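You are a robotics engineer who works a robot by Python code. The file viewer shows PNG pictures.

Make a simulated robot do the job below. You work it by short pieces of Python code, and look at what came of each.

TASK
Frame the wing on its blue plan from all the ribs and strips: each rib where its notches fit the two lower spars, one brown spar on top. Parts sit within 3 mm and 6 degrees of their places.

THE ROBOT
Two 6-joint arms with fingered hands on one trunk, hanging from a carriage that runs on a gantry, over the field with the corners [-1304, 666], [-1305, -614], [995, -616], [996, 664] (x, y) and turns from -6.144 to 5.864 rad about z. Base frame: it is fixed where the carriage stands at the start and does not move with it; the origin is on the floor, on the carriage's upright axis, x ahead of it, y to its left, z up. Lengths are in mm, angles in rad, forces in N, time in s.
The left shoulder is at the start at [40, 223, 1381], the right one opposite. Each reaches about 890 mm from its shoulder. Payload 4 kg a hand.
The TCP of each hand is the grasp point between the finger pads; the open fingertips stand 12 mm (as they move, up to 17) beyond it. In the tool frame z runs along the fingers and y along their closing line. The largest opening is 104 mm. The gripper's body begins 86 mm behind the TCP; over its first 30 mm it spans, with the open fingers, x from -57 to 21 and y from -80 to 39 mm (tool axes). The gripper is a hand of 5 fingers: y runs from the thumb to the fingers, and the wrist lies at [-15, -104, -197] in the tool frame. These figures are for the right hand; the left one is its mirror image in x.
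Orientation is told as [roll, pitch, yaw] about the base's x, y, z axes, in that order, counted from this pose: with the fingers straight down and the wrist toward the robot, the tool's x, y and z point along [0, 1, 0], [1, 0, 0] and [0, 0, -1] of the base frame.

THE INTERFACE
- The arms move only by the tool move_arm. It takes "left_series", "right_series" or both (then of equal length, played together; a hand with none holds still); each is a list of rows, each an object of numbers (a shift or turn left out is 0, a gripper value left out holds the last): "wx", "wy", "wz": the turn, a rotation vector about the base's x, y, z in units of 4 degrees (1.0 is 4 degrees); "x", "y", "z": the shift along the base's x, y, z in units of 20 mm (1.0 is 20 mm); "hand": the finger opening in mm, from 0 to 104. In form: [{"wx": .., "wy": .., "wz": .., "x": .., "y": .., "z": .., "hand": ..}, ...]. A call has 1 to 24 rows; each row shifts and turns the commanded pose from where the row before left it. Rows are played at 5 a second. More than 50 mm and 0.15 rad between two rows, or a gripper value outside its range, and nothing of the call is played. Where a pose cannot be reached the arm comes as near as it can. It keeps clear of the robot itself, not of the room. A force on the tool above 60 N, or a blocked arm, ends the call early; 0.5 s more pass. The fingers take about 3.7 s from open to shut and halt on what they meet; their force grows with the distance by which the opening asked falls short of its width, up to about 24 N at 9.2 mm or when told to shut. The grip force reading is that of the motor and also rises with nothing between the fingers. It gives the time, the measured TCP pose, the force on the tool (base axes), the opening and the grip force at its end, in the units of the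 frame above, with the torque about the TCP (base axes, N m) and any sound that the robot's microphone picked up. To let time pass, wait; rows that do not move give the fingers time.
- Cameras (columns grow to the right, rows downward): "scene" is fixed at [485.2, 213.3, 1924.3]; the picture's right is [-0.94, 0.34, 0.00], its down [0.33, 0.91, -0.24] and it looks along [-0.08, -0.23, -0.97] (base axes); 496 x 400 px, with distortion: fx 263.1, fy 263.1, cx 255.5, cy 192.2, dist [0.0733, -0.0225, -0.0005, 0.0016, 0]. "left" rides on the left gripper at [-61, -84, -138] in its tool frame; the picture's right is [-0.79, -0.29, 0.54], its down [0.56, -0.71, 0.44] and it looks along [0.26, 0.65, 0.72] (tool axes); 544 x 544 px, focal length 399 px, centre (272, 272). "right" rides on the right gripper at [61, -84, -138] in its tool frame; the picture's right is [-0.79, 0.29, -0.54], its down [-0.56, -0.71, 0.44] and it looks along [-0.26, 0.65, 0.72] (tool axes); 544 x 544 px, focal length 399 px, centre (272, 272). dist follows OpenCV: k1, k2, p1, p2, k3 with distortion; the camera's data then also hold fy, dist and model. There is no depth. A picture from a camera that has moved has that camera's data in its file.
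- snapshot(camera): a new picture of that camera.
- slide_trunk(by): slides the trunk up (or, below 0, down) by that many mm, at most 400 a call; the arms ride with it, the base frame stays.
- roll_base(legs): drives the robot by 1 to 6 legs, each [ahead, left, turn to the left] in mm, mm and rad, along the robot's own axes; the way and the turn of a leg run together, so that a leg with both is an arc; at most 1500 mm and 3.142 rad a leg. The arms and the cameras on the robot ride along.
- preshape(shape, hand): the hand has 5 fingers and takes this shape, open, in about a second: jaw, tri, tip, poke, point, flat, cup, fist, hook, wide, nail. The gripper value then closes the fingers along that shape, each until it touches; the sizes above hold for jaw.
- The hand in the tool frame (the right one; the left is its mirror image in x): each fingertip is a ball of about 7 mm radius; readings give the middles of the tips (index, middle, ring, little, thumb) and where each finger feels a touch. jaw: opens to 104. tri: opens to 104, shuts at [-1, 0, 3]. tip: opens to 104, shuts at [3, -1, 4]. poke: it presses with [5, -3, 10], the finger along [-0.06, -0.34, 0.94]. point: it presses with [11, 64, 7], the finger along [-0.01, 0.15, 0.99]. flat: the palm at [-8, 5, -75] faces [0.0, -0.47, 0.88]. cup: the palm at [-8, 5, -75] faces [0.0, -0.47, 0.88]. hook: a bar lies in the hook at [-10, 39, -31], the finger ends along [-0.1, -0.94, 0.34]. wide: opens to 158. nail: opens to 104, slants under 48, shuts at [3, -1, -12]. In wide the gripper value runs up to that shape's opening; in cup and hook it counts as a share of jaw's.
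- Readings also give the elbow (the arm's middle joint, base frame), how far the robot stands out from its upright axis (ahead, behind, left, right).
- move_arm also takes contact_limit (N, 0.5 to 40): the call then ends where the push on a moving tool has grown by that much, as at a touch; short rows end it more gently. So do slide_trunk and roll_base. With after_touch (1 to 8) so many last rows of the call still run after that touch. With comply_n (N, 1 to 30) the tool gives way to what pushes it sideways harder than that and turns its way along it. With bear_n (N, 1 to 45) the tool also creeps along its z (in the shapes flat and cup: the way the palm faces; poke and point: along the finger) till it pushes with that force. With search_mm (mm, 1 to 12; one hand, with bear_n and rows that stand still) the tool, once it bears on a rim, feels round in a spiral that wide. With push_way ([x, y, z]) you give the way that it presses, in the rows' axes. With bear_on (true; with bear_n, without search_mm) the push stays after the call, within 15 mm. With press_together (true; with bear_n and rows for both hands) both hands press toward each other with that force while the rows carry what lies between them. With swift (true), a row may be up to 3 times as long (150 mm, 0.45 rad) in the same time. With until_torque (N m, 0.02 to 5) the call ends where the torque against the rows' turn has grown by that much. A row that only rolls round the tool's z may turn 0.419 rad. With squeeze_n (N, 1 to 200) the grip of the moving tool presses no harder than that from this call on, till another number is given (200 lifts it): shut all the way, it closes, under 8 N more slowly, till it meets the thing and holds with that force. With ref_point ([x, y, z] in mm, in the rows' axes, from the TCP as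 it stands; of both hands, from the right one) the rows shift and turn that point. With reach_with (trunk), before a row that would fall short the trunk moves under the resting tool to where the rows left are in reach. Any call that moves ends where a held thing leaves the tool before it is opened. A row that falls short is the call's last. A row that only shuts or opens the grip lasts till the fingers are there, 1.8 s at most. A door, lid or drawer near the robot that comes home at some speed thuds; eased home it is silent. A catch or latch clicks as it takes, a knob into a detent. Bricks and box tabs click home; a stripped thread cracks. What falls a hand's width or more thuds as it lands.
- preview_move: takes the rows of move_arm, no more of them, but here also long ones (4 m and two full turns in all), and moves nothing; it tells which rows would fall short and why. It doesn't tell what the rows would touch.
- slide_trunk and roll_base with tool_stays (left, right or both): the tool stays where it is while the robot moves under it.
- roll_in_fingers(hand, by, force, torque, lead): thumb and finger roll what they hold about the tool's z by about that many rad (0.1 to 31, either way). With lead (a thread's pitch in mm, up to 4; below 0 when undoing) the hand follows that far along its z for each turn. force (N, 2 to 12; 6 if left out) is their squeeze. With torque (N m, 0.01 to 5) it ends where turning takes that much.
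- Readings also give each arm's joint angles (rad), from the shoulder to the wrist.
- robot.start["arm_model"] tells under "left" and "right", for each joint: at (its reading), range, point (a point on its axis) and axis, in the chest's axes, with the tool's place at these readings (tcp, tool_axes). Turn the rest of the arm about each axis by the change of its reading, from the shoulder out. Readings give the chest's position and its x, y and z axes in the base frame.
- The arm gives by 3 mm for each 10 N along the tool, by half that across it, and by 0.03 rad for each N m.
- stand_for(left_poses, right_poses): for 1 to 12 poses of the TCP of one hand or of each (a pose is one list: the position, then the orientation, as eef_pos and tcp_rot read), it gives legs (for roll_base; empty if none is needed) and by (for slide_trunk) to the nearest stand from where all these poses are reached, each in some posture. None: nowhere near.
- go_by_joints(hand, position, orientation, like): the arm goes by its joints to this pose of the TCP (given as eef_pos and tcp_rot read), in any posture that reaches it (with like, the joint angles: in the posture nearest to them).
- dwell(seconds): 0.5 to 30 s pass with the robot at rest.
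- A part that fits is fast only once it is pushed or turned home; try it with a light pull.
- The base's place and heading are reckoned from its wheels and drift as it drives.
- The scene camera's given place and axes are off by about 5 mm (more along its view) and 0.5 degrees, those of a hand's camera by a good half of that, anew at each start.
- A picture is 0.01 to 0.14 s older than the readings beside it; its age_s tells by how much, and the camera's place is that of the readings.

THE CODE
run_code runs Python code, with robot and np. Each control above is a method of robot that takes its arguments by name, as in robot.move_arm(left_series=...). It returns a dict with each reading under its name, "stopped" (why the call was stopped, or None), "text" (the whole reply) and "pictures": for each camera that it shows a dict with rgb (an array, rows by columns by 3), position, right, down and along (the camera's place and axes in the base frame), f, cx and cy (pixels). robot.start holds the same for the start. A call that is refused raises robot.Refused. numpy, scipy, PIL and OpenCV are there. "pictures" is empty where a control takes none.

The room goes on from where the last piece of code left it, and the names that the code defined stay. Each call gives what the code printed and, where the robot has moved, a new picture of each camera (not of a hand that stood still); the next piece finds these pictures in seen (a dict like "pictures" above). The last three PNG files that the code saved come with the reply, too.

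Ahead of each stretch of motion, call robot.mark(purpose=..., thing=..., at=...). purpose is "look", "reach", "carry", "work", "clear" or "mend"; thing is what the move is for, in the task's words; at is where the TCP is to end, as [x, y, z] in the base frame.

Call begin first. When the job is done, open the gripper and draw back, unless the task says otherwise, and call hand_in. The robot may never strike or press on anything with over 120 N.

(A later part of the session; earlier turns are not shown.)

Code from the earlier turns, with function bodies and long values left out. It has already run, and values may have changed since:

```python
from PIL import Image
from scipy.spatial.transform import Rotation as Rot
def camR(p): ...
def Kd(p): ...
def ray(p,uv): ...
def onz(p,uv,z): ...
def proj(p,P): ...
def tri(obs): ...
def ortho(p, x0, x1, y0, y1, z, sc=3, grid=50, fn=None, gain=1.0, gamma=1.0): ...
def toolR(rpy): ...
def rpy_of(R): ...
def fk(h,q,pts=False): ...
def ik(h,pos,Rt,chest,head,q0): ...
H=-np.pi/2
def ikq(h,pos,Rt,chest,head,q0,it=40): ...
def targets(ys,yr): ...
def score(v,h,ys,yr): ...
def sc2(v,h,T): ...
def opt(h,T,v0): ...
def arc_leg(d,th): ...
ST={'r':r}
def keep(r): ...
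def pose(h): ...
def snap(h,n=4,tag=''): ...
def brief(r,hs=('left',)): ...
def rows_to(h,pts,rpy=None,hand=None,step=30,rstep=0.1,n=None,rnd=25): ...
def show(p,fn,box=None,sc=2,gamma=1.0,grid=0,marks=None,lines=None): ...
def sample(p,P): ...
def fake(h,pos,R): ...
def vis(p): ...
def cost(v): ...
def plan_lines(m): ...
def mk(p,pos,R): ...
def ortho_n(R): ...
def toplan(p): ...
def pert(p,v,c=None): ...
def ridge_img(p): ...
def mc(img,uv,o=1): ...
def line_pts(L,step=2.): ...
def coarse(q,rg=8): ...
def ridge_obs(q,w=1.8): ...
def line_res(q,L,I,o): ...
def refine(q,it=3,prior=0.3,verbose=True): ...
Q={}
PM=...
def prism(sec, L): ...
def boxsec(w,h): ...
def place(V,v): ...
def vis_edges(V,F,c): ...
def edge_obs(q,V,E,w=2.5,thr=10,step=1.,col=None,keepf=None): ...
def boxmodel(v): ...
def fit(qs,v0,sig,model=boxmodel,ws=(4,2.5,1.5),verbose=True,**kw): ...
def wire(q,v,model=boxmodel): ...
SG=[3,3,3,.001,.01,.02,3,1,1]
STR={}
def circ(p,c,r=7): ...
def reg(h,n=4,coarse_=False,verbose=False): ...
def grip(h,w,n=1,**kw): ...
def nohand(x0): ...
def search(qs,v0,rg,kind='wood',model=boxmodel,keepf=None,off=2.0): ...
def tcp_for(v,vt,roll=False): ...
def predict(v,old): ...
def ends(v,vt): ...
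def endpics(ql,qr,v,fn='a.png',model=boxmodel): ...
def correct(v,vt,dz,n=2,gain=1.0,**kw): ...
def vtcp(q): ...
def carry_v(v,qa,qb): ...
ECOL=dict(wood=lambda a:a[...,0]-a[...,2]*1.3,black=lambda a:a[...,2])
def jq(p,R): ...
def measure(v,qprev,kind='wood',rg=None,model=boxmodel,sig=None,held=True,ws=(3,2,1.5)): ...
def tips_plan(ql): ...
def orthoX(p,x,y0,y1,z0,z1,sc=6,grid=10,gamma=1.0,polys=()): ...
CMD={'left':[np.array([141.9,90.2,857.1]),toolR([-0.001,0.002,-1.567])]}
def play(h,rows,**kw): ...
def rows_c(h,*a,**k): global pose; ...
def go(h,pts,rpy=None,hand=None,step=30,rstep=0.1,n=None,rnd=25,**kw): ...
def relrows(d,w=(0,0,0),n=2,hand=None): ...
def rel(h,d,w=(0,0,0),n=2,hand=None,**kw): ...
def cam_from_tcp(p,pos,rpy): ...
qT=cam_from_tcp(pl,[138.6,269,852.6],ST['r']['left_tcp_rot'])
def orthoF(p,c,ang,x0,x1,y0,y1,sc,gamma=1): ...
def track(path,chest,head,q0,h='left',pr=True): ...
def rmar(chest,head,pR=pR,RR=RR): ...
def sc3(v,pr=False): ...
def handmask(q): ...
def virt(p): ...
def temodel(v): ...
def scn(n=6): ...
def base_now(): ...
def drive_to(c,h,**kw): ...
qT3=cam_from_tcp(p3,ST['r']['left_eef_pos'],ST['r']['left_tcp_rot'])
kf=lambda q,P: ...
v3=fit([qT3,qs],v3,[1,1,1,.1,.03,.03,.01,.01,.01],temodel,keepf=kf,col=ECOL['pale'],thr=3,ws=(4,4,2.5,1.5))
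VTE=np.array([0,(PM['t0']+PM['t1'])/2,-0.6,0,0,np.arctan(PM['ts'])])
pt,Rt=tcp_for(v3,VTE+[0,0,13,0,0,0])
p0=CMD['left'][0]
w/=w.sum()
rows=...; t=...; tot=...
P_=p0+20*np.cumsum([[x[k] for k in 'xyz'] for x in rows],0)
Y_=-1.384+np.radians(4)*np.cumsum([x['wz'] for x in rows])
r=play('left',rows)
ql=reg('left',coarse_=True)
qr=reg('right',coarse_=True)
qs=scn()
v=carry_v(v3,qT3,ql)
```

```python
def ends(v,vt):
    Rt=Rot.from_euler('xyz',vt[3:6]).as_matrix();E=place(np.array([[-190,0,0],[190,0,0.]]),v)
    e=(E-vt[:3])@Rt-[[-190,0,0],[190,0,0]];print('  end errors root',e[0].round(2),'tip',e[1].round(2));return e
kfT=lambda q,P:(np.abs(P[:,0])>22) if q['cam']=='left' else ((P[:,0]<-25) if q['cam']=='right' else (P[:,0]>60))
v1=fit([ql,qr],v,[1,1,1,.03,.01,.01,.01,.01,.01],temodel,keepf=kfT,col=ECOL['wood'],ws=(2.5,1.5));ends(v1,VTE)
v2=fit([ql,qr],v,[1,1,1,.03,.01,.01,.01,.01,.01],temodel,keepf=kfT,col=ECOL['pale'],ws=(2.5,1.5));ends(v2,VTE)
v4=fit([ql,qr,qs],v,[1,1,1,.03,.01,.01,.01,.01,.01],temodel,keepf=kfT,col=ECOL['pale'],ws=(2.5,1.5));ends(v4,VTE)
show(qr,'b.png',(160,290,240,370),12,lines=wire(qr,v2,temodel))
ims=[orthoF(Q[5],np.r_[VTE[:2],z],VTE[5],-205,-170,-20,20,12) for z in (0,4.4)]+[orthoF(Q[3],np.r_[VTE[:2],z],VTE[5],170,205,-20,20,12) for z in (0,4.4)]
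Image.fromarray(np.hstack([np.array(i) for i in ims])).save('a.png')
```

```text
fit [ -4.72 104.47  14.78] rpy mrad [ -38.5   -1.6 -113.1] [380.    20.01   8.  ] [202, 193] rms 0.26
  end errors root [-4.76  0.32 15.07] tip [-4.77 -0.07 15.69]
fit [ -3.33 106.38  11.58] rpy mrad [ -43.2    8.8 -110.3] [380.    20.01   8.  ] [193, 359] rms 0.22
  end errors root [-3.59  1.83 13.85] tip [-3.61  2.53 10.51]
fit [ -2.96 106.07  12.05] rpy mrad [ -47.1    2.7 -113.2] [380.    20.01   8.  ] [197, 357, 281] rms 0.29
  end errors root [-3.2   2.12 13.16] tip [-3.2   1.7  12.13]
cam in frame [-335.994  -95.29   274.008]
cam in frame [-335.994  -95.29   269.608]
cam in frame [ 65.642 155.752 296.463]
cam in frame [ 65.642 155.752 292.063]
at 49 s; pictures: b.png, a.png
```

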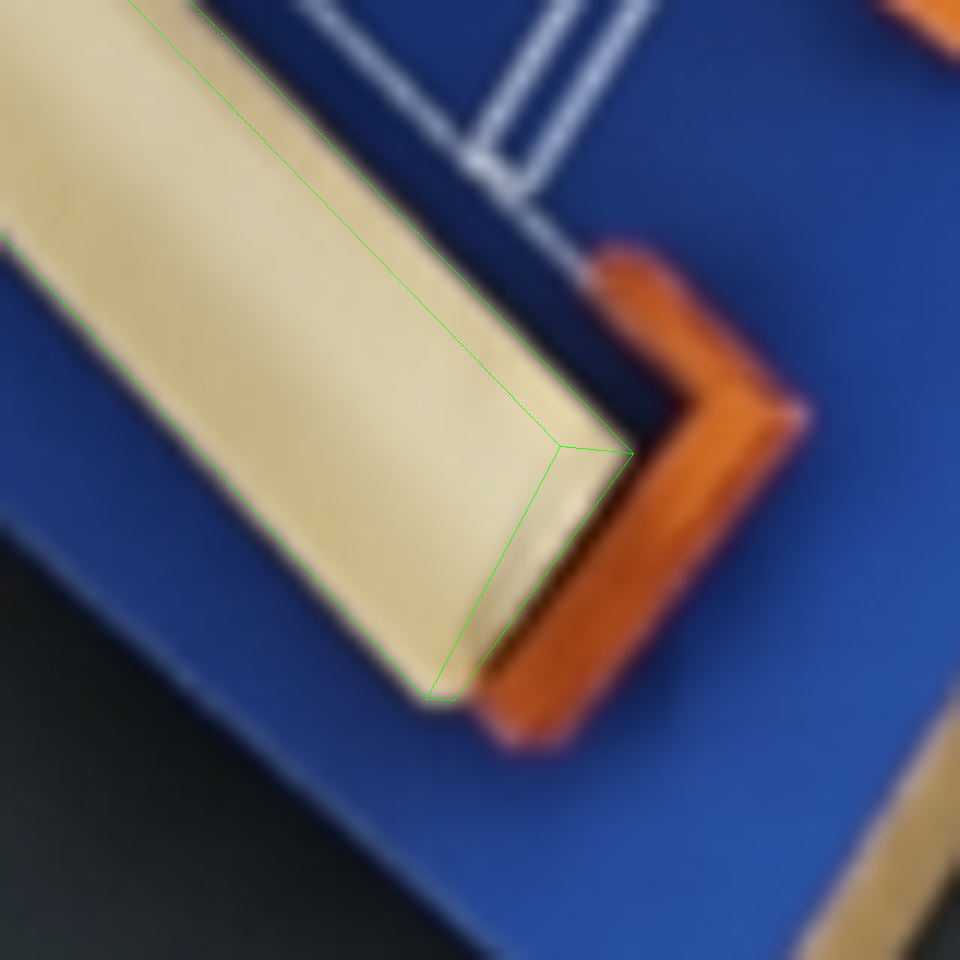

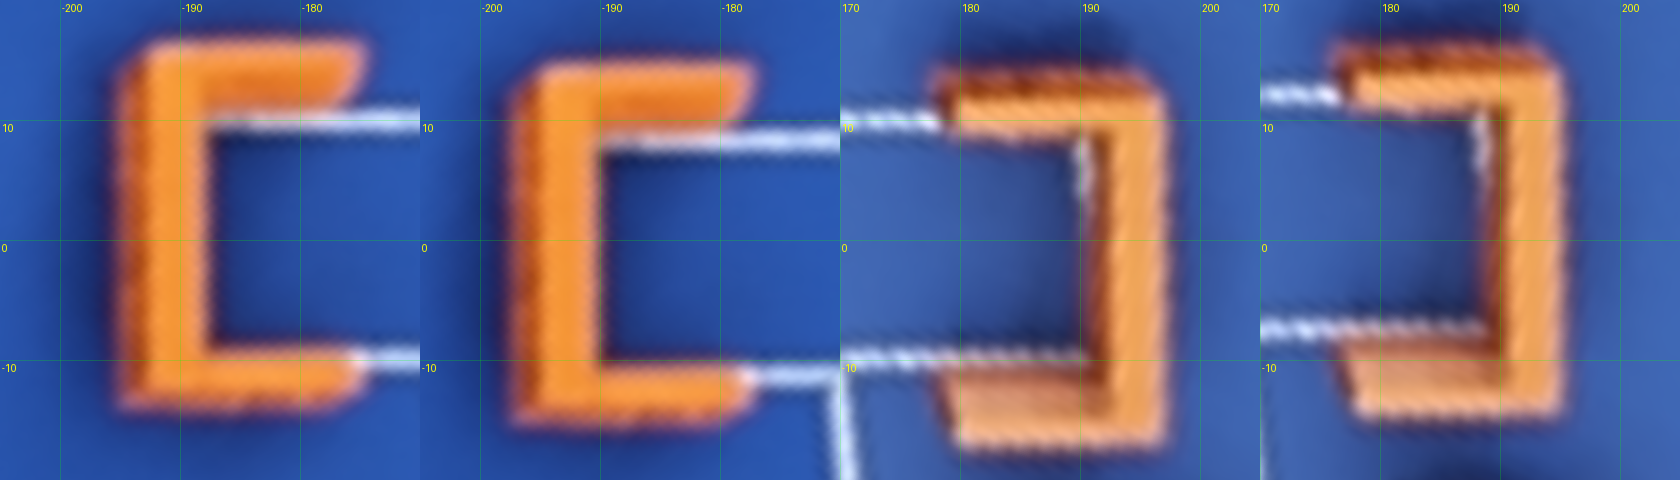

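```python
v=(v+v4)/2;v[3]=-.06;vref,qref=v.copy(),ql
def measT():
    global v,ql,qr,qs
    ql=reg('left');qr=reg('right');qs=scn();a,R=vtcp(ql);print('  vtcp',a.round(2),(rpy_of(R)*1000).round(1))
    vp=carry_v(vref,qref,ql);print('pred');ends(vp,VTE)
    v=fit([ql,qr,qs],vp,[.5,.5,.3,.03,.01,.01,.01,.01,.01],temodel,keepf=kfT,col=ECOL['pale'],ws=(2.5,1.5));ends(v,VTE)
    show(qr,'b.png',(160,290,240,370),8,lines=wire(qr,v,temodel));show(ql,'a.png',(0,150,544,544),sc=2,lines=wire(ql,v,temodel))
rel('left',[2.8,-1.8,-6.3],n=4);measT()
```

```text
left pos [113.7, -12.1, 843.8] rot [-0.002, -0.004, 1.545] F [-0.9, 0.0, -0.4] T [0.0, 0.04, -0.01] open 14.6 gf 5.0
    None ['left_touch: [[-7.0, 7.8, -5.4], -, -, -, [0.8, -10.7, -10.1]]', "left joints allow a turn about the tool's z of: [0.524, -0.175]"]
reg left 35 326 rms 0.15 org [ 119.9  -119.03  839.06] [ 3.4 -2.  -2.1]
reg right 36 1019 rms 0.12 org [ 115.81 -118.78  843.44] [2.2 2.5 0.6]
  vtcp [ -3.98 107.36   4.16] [  -0.1    2.1 1544.9]
pred
  end errors root [0.29 0.73 7.13] tip [0.28 0.39 5.27]
fit [  0.33 104.43   5.46] rpy mrad [ -52.4    5.6 -113.2] [380.    20.01   8.  ] [195, 351, 282] rms 0.27
  end errors root [0.26 0.87 7.12] tip [0.25 0.44 5.  ]
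at 50 s; pictures: scene, left, b.png, a.png
```

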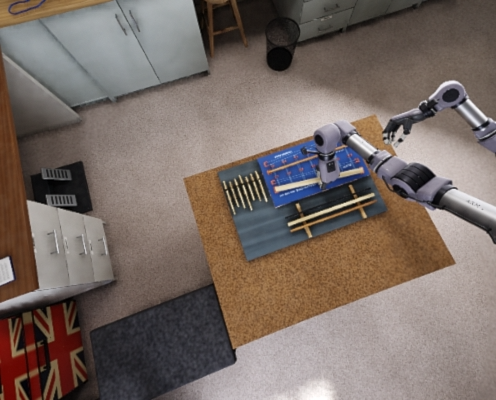

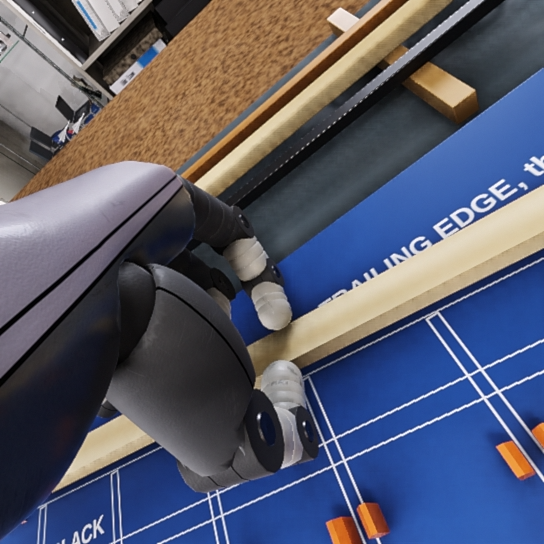

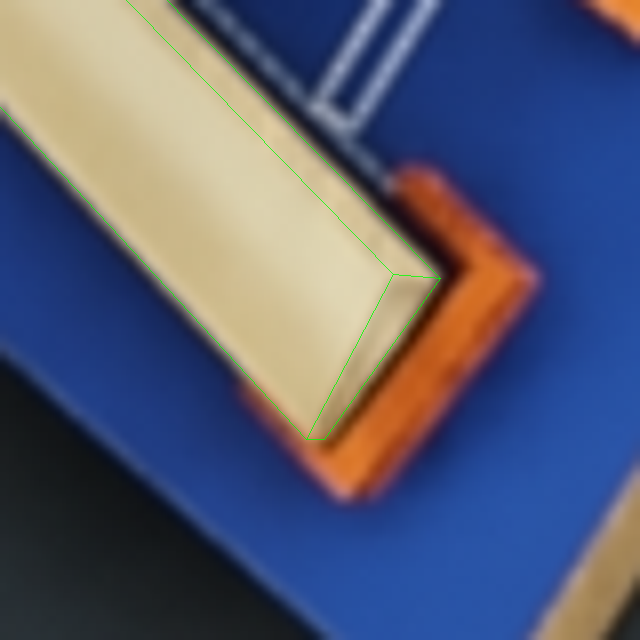

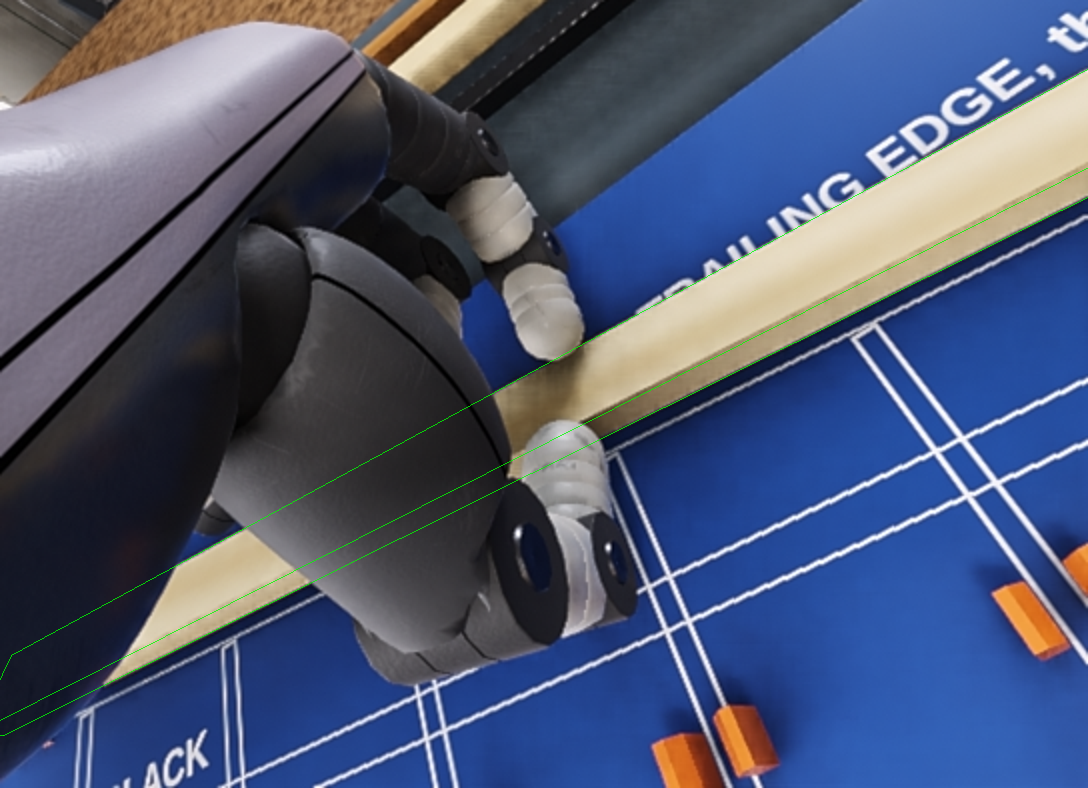

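```python
rel('left',[-0.2,-0.3,-7],n=6,contact_limit=2.5);measT()
```

```text
left pos [113.3, -13.3, 838.9] rot [-0.002, -0.004, 1.545] F [-0.1, 1.1, 1.2] T [-0.01, -0.04, 0.02] open 14.7 gf 4.6
    stopped in row 6 (left hand): the force on the tool changed by as much as was asked; the commanded pose now lies on the row's line, as far along as the tool got ['left_touch: [[-7.0, 8.2, -5.6], -, -, -, [0.6, -11.9, -9.7]]', "left joints allow a turn about the tool's z of: [0.698, -0.175]", "stopped in row 6 (left hand): the force on the tool changed by as much as was asked; the commanded pose now lies on the row's line, as far along as the tool got"]
reg left 38 291 rms 0.16 org [ 121.49 -120.88  840.33] [ 5.7 -2.9  0.9]
reg right 39 1003 rms 0.12 org [ 115.83 -118.73  843.41] [2.2 2.5 0.6]
  vtcp [ -4.47 106.54  -0.83] [   0.3    3.9 1545.2]
pred
  end errors root [-0.1  -0.2   2.19] tip [-0.11 -0.41  0.23]
fit [  0.64 103.45   0.39] rpy mrad [  44.8    8.6 -109.2] [380.    20.01   8.  ] [197, 329, 271] rms 0.29
  end errors root [ 0.69 -0.83  2.63] tip [ 0.67  0.26 -0.65]
at 52 s; pictures: scene, left, b.png, a.png
```

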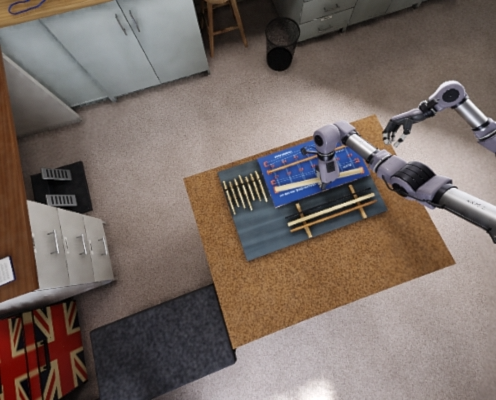

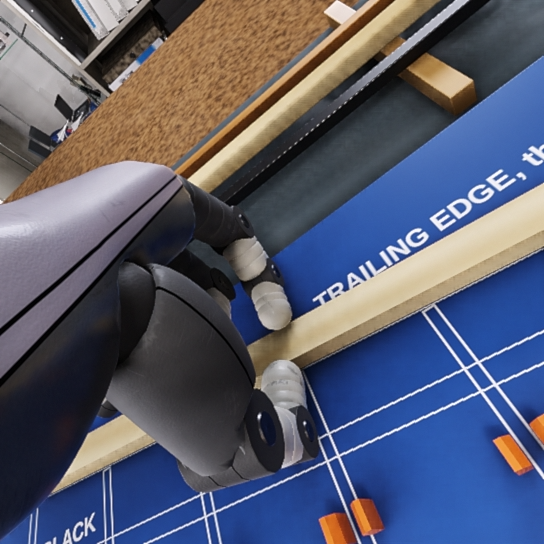

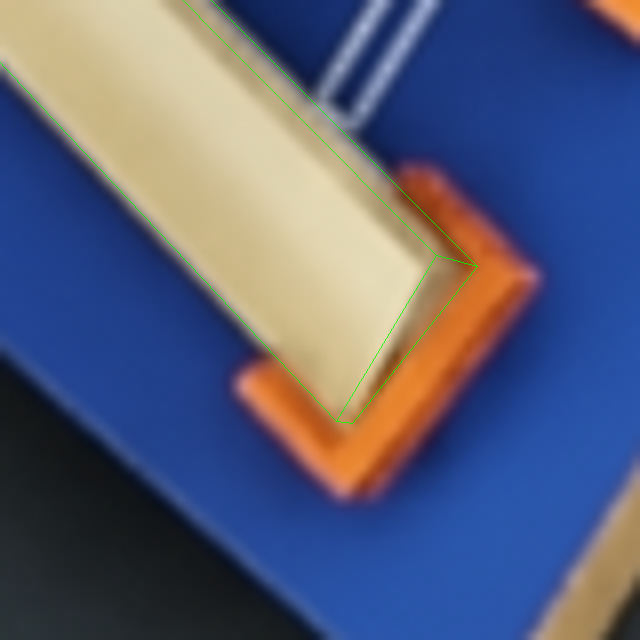

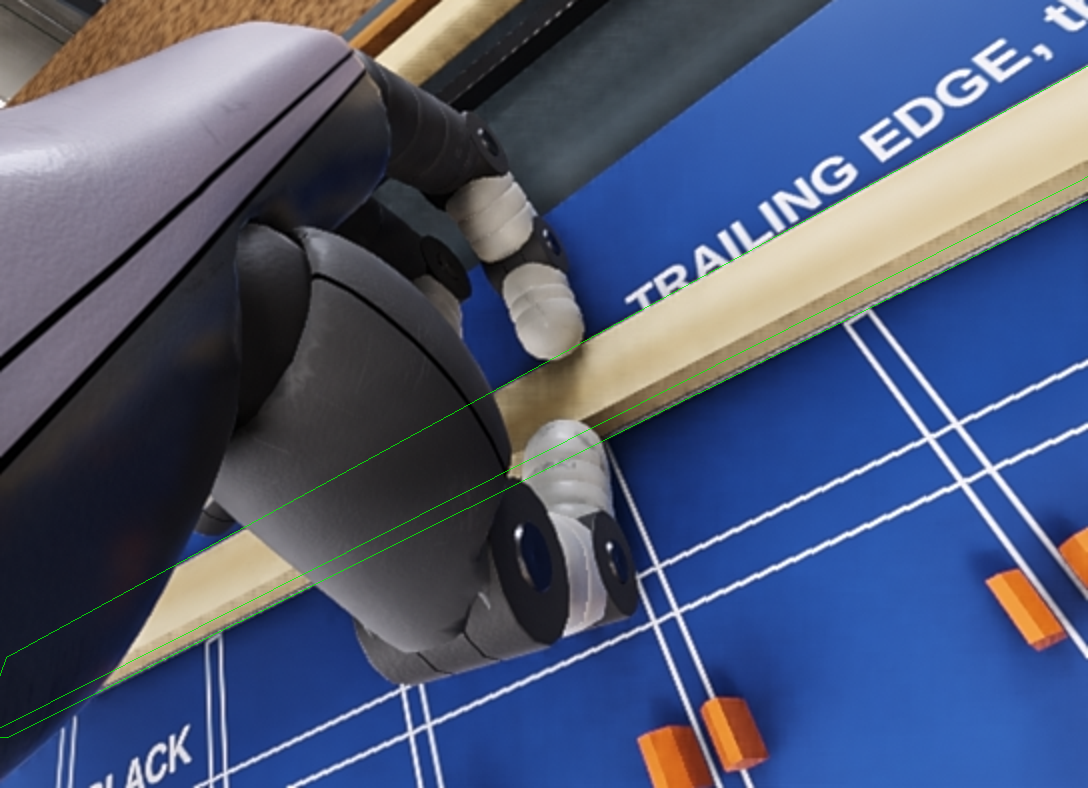

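```python
rel('left',[0.1,1.1,0],n=2)
robot.mark(purpose='clear',thing='trailing edge strip',at=[115,-10,865])
r=play('left',[dict(hand=28.)])
ql=reg('left');qr=reg('right');qs=scn()
v=fit([ql,qr],np.r_[VTE,380,20,8],[.5,1,.01,.001,.0001,.01,.01,.01,.01],temodel,keepf=kfT,col=ECOL['wood'],ws=(2.5,1.5));ends(v,VTE)
show(qr,'b.png',(160,290,240,370),8,lines=wire(qr,v,temodel));show(ql,'a.png',(0,150,544,544),sc=2.4,lines=wire(ql,v,temodel))
```

```text
left pos [114.2, -11.8, 839.7] rot [-0.002, -0.002, 1.545] F [0.5, 0.0, -0.2] T [0.01, 0.01, 0.04] open 14.6 gf 5.7
    None ['left_touch: [[-7.0, 8.0, -6.2], -, -, -, [1.0, -11.6, -9.3]]', "left joints allow a turn about the tool's z of: [0.524, -0.175]"]
left pos [114.3, -11.5, 839.6] rot [-0.002, -0.004, 1.545] F [-0.2, 0.0, 0.2] T [-0.04, -0.01, -0.01] open 27.9 gf 0.2
    None ['left_mean force: [-0.3, -0.02, 0.12]', 'right_mean force: [0.03, -0.04, 0.11]', "left joints allow a turn about the tool's z of: [0.524, -0.175]"]
reg left 41 265 rms 0.16 org [ 119.75 -119.22  839.09] [ 5.  -1.1 -0.4]
reg right 42 997 rms 0.12 org [ 115.74 -118.79  843.44] [2.2 2.5 0.6]
fit [  0.02 104.48  -0.6 ] rpy mrad [   0.2   -0.  -112.5] [380.  20.   8.] [170, 292] rms 0.36
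  end errors root [-0.06  0.74  0.  ] tip [-0.06  0.59  0.  ]
at 54 s; pictures: scene, left, b.png, a.png
```

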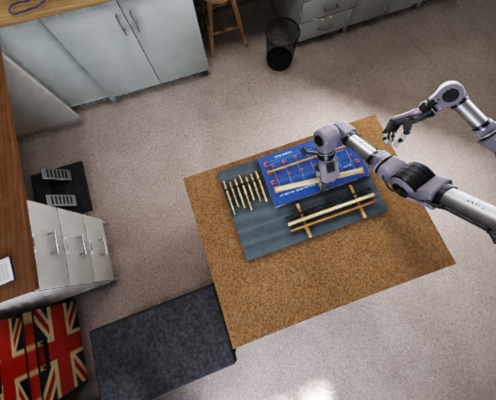

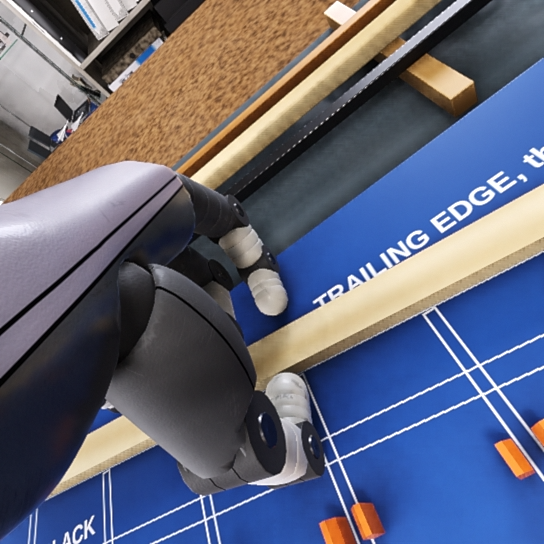

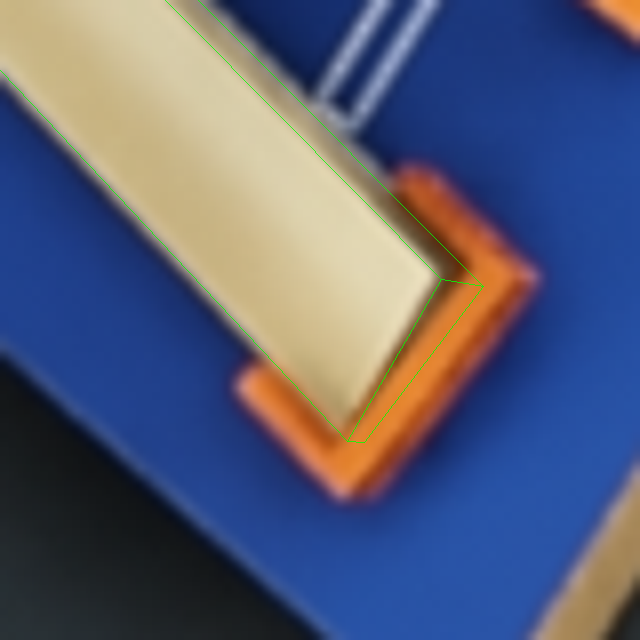

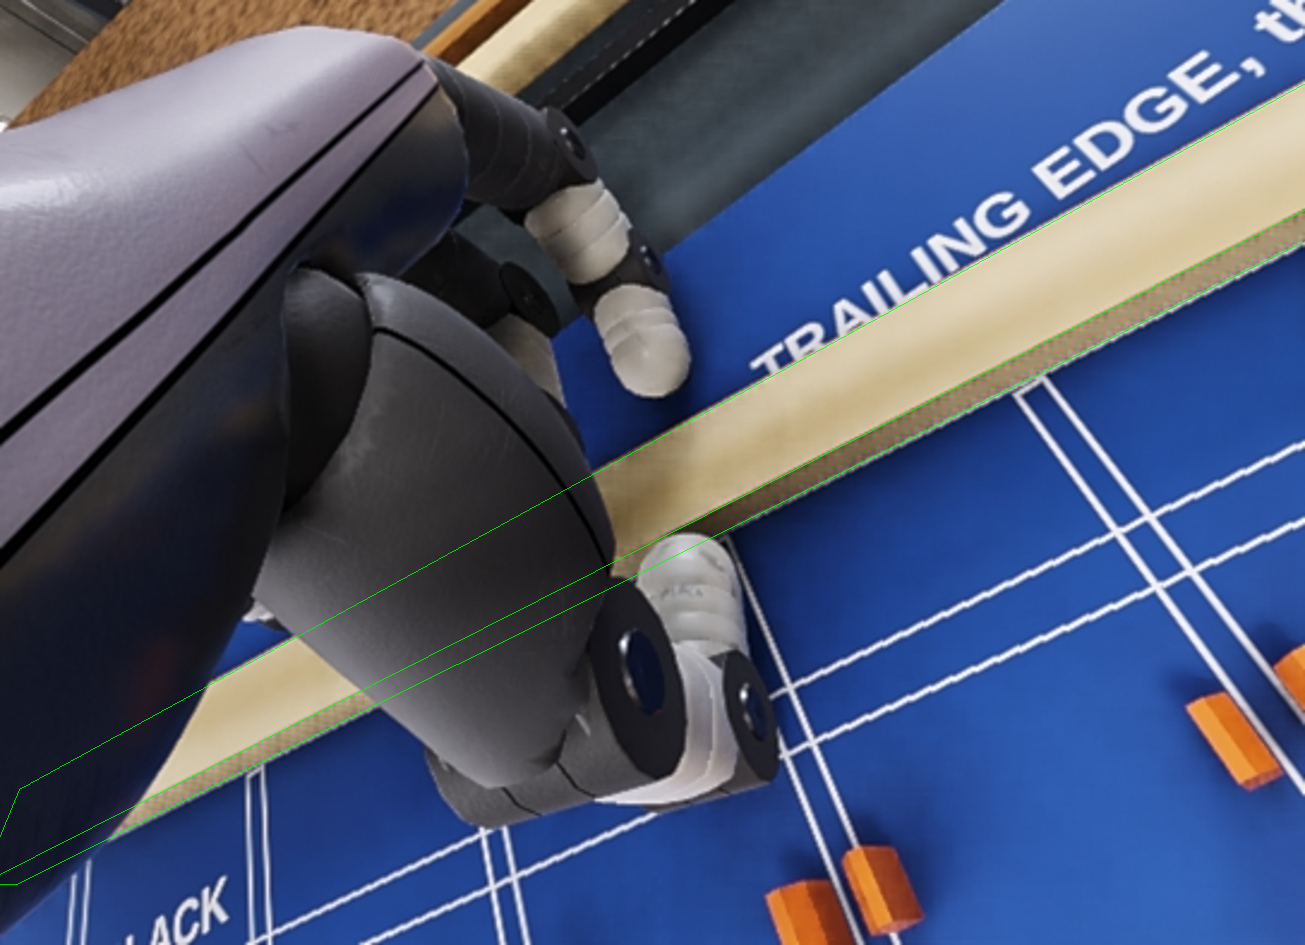

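```python
def reweight(rows,w):
    w=np.array(w,float);w/=w.sum();tot={k:sum(x[k] for x in rows) for k in ('wx','wy','wz')}
    for x,wi in zip(rows,w):
        for k in tot:x[k]=float(tot[k]*wi)
    return rows
def ok(h,rows):
    t=robot.preview_move(**{h+'_series':rows})['text'].split('\n')[0];print(t);return 'every row' in t
p0=CMD['left'][0]
rows=rows_c('left',[p0+[0,0,22],[160,30,880],[141,88,895]],[0,0,H],n=24,rnd=12)
rows=reweight(rows,[0,0.6]+[1]*21+[0.6]);print(min(x['wz'] for x in rows)*np.radians(4),[round(x['z']*20,1) for x in rows])
if ok('left',rows):
    robot.mark(purpose='reach',thing='black lower spar',at=[141,90,850])
    play('left',rows)
    r=keep(robot.preshape(shape='tri',hand='left'))
    r=go('left',[141,89,860],[0,0,H-0.035],hand=14,n=12);print(r['left_fingertips'])
    ql=reg('left',coarse_=True);qr=reg('right');a,R=vtcp(ql);print(a,rpy_of(R),CMD['left'][0]-a)
```

```text
-0.14035065768138236 [1.0, 2.4, 3.9, 5.3, 6.4, 5.0, 2.5, 2.2, 2.2, 2.2, 2.2, 2.2, 2.3, 2.3, 2.0, 1.8, 1.8, 1.8, 1.8, 1.6, 1.3, 0.9, 0.6, 0.2]
left hand would fall short: row 7, 8, 9, 10, 11, 12, 13, 14, 15, 16, 17, 18, 19, 20, 21, 22, 23, 24 (row 7: the arm would meet the robot's body; short by 7.0 mm and 0.122 rad; another posture of the arm reaches the last pose; with reach_with the robot looks for a place from which the rows are in reach)
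at 54 s; pictures: scene
```

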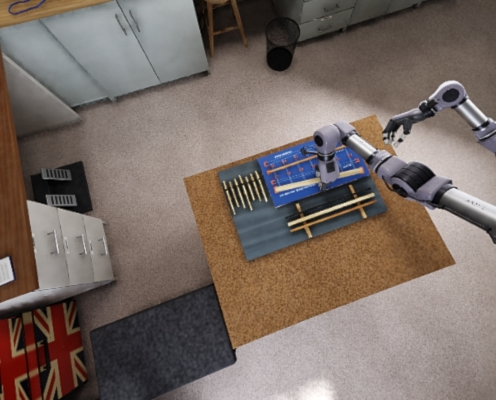

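```python
for via in ([170,50,875],[185,70,875],[200,80,875]):
    rows=relrows([0,0,18],n=2)
    CMD['left'][0]=p0+[0,0,18];r2=rows_c('left',[via,[141,88,895]],[0,0,H+.12],n=22,rnd=30);CMD['left'][0]=p0.copy()
    rows+=reweight(r2,[0.2,0.6]+[1]*19+[0.6])
    if ok('left',rows):
        print(via,min(x['wz'] for x in rows)*np.radians(4))
        robot.mark(purpose='reach',thing='black lower spar',at=[141,90,850])
        play('left',rows)
        r=keep(robot.preshape(shape='tri',hand='left'))
        r=go('left',[141,89,860],[0,0,H-0.035],hand=14,n=12);print(r['left_fingertips'])
        ql=reg('left',coarse_=True);qr=reg('right');a,R=vtcp(ql);print(a,rpy_of(R),CMD['left'][0]-a)
        break
```

```text
left hand would fall short: row 9, 10, 11, 12, 13, 14, 15, 16, 17, 18, 19, 20, 21, 22, 23, 24 (row 9: the arm would meet the robot's body; short by 6.0 mm and 0.122 rad; another posture of the arm reaches the last pose; with reach_with the robot looks for a place from which the rows are in reach)
left hand would fall short: row 9, 10, 11, 12, 13, 14, 15, 16, 17, 18, 19, 20, 21, 22, 23, 24 (row 9: the arm would meet the robot's body; short by 6.0 mm and 0.105 rad; another posture of the arm reaches the last pose; with reach_with the robot looks for a place from which the rows are in reach)
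left hand would fall short: row 10, 11, 12, 13, 14, 15, 16, 17, 18, 19, 20, 21, 22, 23, 24 (row 10: the arm would meet the robot's body; short by 10.0 mm and 0.14 rad; another posture of the arm reaches the last pose; with reach_with the robot looks for a place from which the rows are in reach)
at 54 s; pictures: scene
```

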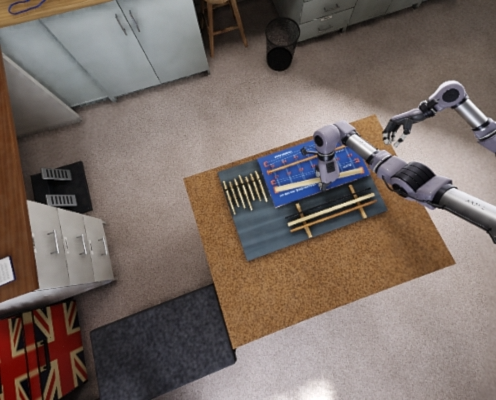

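```python
def rows_from(h,P,Y,hand=None):
    p,R=CMD[h];rows=[]
    for pi,yi in zip(P,Y):
        Rn=toolR([0,0,yi]);d=(np.array(pi)-p)/20;a=Rot.from_matrix(Rn@R.T).as_rotvec()/np.radians(4);p,R=np.array(pi),Rn
        row=dict(zip(('x','y','z','wx','wy','wz'),map(float,np.r_[d,a])))
        if hand is not None: row['hand']=float(hand)
        rows.append(row)
    return rows
from scipy.interpolate import PchipInterpolator as PI
kt=[0,2,5,9,14,24];kp=[p0,p0+[0,0,18],[148,30,868],[180,85,874],[178,105,882],[141,88,895]]
P_=PI(kt,np.array(kp,float))(np.arange(1,25));w=np.array([0,0,.6]+[1]*20+[.6]);Y_=1.545+(H+.1-1.545)*np.cumsum(w)/w.sum()
_=track(list(zip(P_,Y_))[2:16],*base_now(),ST['r']['left_joint angles'])
rows=rows_from('left',P_,Y_)
if ok('left',rows):
    robot.mark(purpose='reach',thing='black lower spar',at=[141,90,850])
    play('left',rows)
    r=keep(robot.preshape(shape='tri',hand='left'))
    r=go('left',[141,89,860],[0,0,H-0.035],hand=14,n=12);print(r['left_fingertips'])
    ql=reg('left',coarse_=True);qr=reg('right');a,R=vtcp(ql);print(a,rpy_of(R),CMD['left'][0]-a)
```

```text
[120.  -4. 862.] 1.46 [ 0.64 -0.18  0.    0.74 -0.41 -1.98  2.7 ] 0.02
    [135.  13. 865.] 1.32 [ 0.55 -0.17  0.    0.89 -0.51 -1.98  2.51] 0.02
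    [148.  30. 868.] 1.18 [ 0.47 -0.16  0.    1.02 -0.6  -1.96  2.32] 0.05
    [158.  45. 870.] 1.03 [ 0.39 -0.15  0.    1.14 -0.66 -1.92  2.15] 0.09
    [169.  61. 871.] 0.89 [ 0.32 -0.13  0.    1.25 -0.71 -1.86  1.98] 0.15
    [177.  75. 873.] 0.75 [ 0.24 -0.11  0.    1.35 -0.73 -1.79  1.83] 0.21
    [180.  85. 874.] 0.61 [ 0.18 -0.11  0.    1.44 -0.75 -1.72  1.69] 0.29
    [180.  91. 876.] 0.46 [ 0.12 -0.1   0.    1.52 -0.75 -1.65  1.56] 0.3
    [180.  97. 877.] 0.32 [ 0.06 -0.1   0.    1.6  -0.74 -1.57  1.43] 0.3
    [179. 101. 879.] 0.18 [ 0.01 -0.09  0.    1.66 -0.71 -1.5   1.3 ] 0.31
    [179. 104. 880.] 0.04 [-0.03 -0.07  0.    1.72 -0.66 -1.43  1.17] 0.33
    [178. 105. 882.] -0.11 [-0.07 -0.05  0.    1.78 -0.61 -1.36  1.04] 0.35
    [177. 105. 883.] -0.25 [-0.11 -0.03  0.    1.82 -0.53 -1.31  0.91] 0.37
    [175. 105. 885.] -0.39 [-0.13 -0.    0.    1.87 -0.45 -1.26  0.78] 0.4
every row is in reach
left pos [141.9, 89.4, 895.6] rot [-0.003, 0.002, -1.475] F [0.3, -0.5, -0.3] T [0.01, -0.03, 0.02] open 28.0 gf 0.1
    None ["left joints allow a turn about the tool's z of: [1.571, -1.571]"]
left pos [141.4, 90.0, 860.5] rot [-0.005, 0.004, -1.606] F [0.0, -0.1, -0.1] T [0.0, -0.02, -0.01] open 15.6 gf 0.1
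    None ["left joints allow a turn about the tool's z of: [1.571, -2.793]"]
[[-6.4, 14.9, 4.5], [9.6, 14.1, 3.7], [25.8, -7.2, -54.8], [41.7, -10.4, -62.1], [-0.8, -15.1, 3.5]]
reg left 44 498 rms 0.12 org [ 116.75 -117.35  840.47] [-1.9  2.3 -2.3]
reg right 45 1280 rms 0.11 org [ 115.76 -118.63  843.5 ] [2.1 2.8 0.6]
[ 25.249 207.093  19.741] [-0.     0.006 -1.606] [ 115.751 -118.093  840.259]
at 63 s; pictures: scene, left
```

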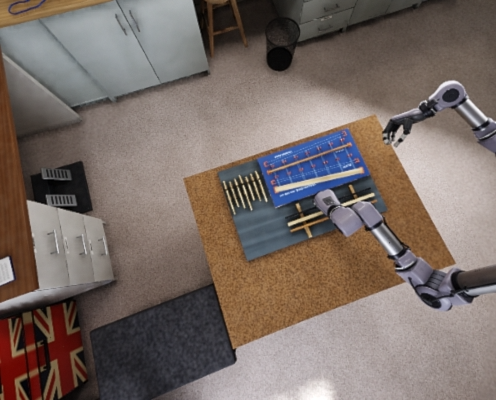

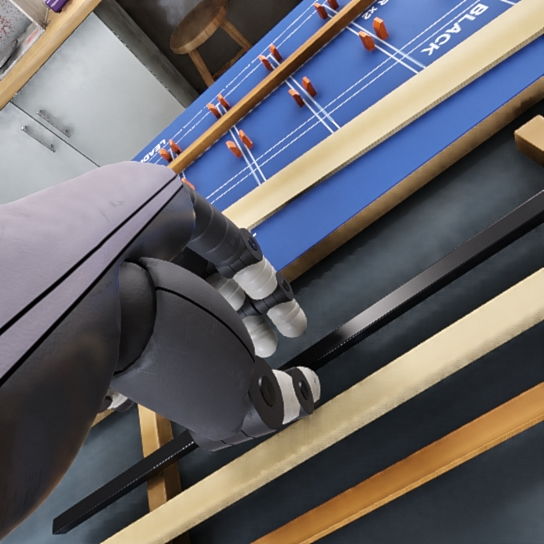

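```python
qT3r=refine(coarse(dict(qT3,id=-1),3));qTr=refine(coarse(dict(qT,id=-1),3))
for nm in ('k','le','b2'):
    print(nm);STR[nm]=fit([Q[3],Q[4],Q[5],Q[7],Q[9],Q[23],ql,qT3r,qTr],STR[nm],SG,ws=(2.5,1.5),thr=5)
print('b1 on plan');vb=fit([Q[21],Q[22],Q[23],ql,qT3r,qTr],np.r_[0.3,0,3.4,0,0,0,380,8,8],SG,ws=(2.5,1.5),thr=5)
show(qT3r,'a.png',(380,0,520,110),9,gamma=.6,lines=sum([wire(qT3r,STR[k]) for k in ('k','le','b2')],[]))
show(ql,'b.png',(30,440,200,544),7,gamma=.6,lines=sum([wire(ql,STR[k]) for k in ('k',)],[]))
```

```text
reg -1 707 rms 0.223 [-125.92   463.042  141.996]
reg -1 652 rms 0.153 [-22.695 480.028 148.741]
k
fit [  2.94 208.96   2.05] rpy mrad [ 0.1  1.4 -0.3] [379.53   7.65   6.98] [215, 349, 527, 314, 299, 367, 398, 307, 238] rms 0.29
le
fit [  3.05 237.93   4.26] rpy mrad [0.  0.8 0.4] [379.98  11.78  10.4 ] [138, 224, 483, 209, 206, 281, 332, 337, 310] rms 0.2
b2
fit [  2.91 265.93   2.07] rpy mrad [ 0.   0.4 -0.3] [380.04   7.98   7.47] [0, 23, 422, 16, 14, 213, 207, 334, 318] rms 0.18
b1 on plan
fit [1.06 0.59 4.38] rpy mrad [0.  0.9 0.3] [379.1    8.57   6.94] [393, 645, 333, 341, 394, 383] rms 0.27
at 63 s; pictures: a.png, b.png
```

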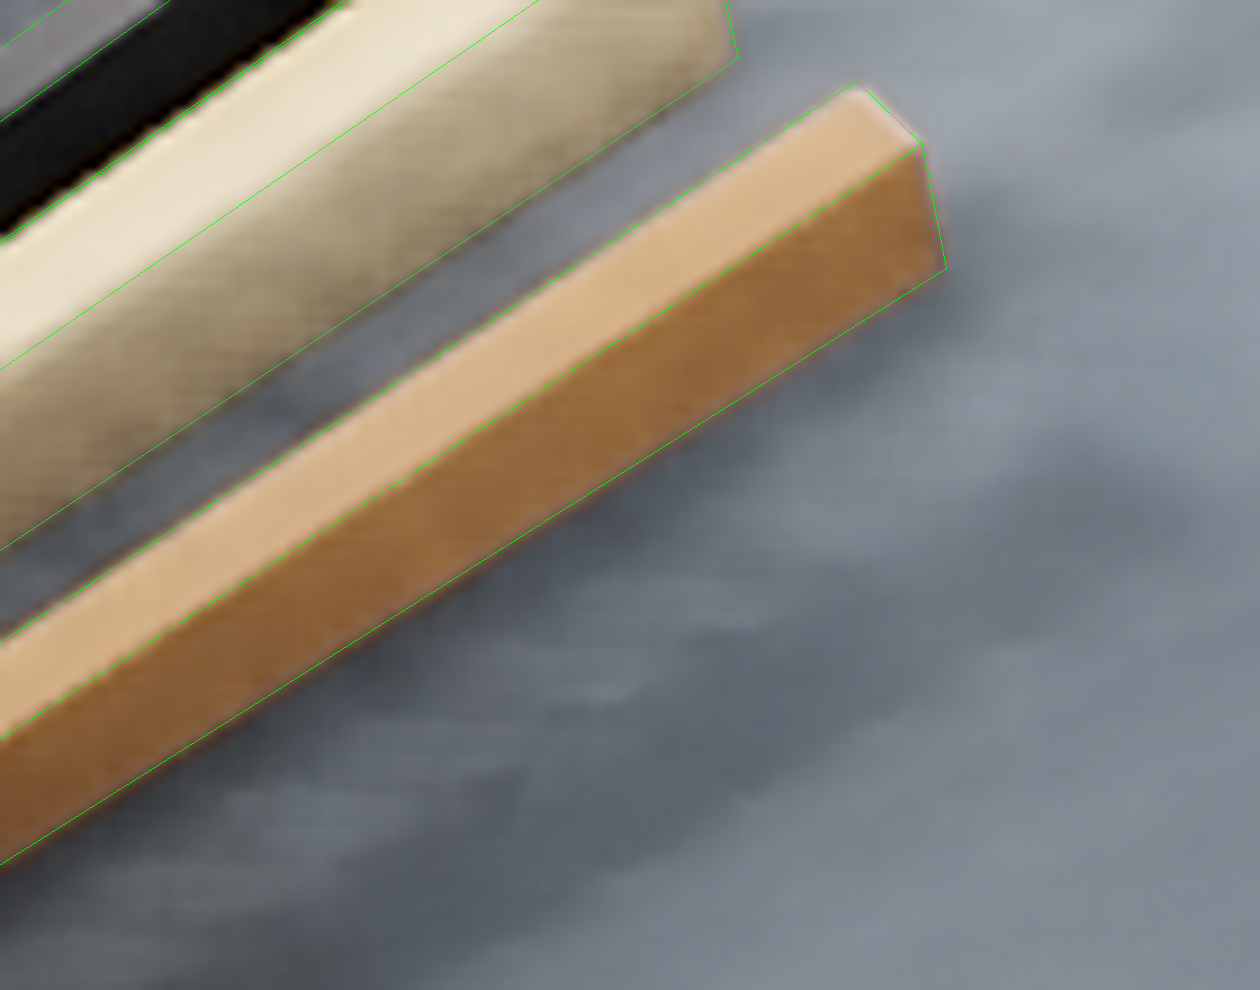

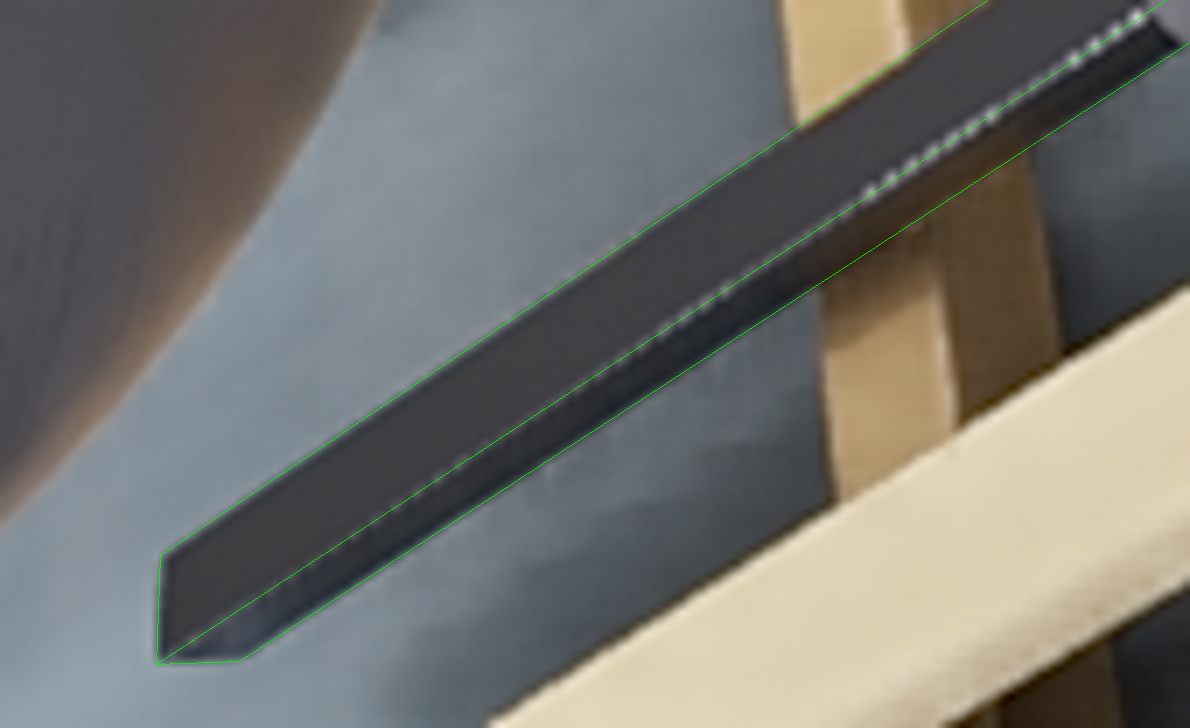

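```python
rel('left',[0,-0.3,-9.1],n=3,contact_limit=4)
r=grip('left',0,2,squeeze_n=10)
ql=reg('left');qr=reg('right');a,R=vtcp(ql);print(a,rpy_of(R))
v=fit([ql,qr],[3,209,2.2,0,0,0,379.6,7.8,7.1],[.5,1,.5,.02,.005,.01,.01,.01,.01],keepf=nohand(25),ws=(4,2.5,1.5),thr=5)
show(ql,'a.png',sc=2.2,gamma=.7,lines=wire(ql,v));show(qr,'b.png',(0,220,240,460),4,gamma=.7,lines=wire(qr,v))
```

```text
left pos [140.9, 89.0, 851.6] rot [-0.005, 0.004, -1.606] F [0.0, -0.5, -0.2] T [0.02, -0.07, -0.03] open 15.5 gf 0.0
    None ["left joints allow a turn about the tool's z of: [1.571, -2.793]"]
left pos [141.0, 89.0, 851.8] rot [-0.005, 0.004, -1.606] F [-0.6, -0.2, -0.4] T [0.0, -0.02, 0.0] open 5.2 gf 10.1
    None ['left_mean force: [-0.2, -0.26, 0.26]', 'left_touch: [[-7.1, 5.0, 3.9], [10.2, 3.4, 2.7], -, -, [0.0, -5.6, 3.3]]', 'right_mean force: [-0.02, 0.11, 0.03]', "left joints allow a turn about the tool's z of: [1.571, -2.793]"]
  tips [[-5.1, 8.4, 3.7], [9.7, 8.6, 4.1], [0.8, -9.6, 1.9]]
reg left 46 471 rms 0.11 org [ 115.85 -116.9   840.78] [-0.5  2.5 -1. ]
reg right 47 1284 rms 0.11 org [ 115.81 -118.71  843.46] [2.  2.7 0.5]
[ 25.228 206.825  11.27 ] [ 0.     0.005 -1.606]
fit [  3.22 207.25   1.64] rpy mrad [ 3.  -6.3 10.9] [379.6   7.8   7.1] [212, 339] rms 0.42
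at 66 s; pictures: scene, left, a.png, b.png
```

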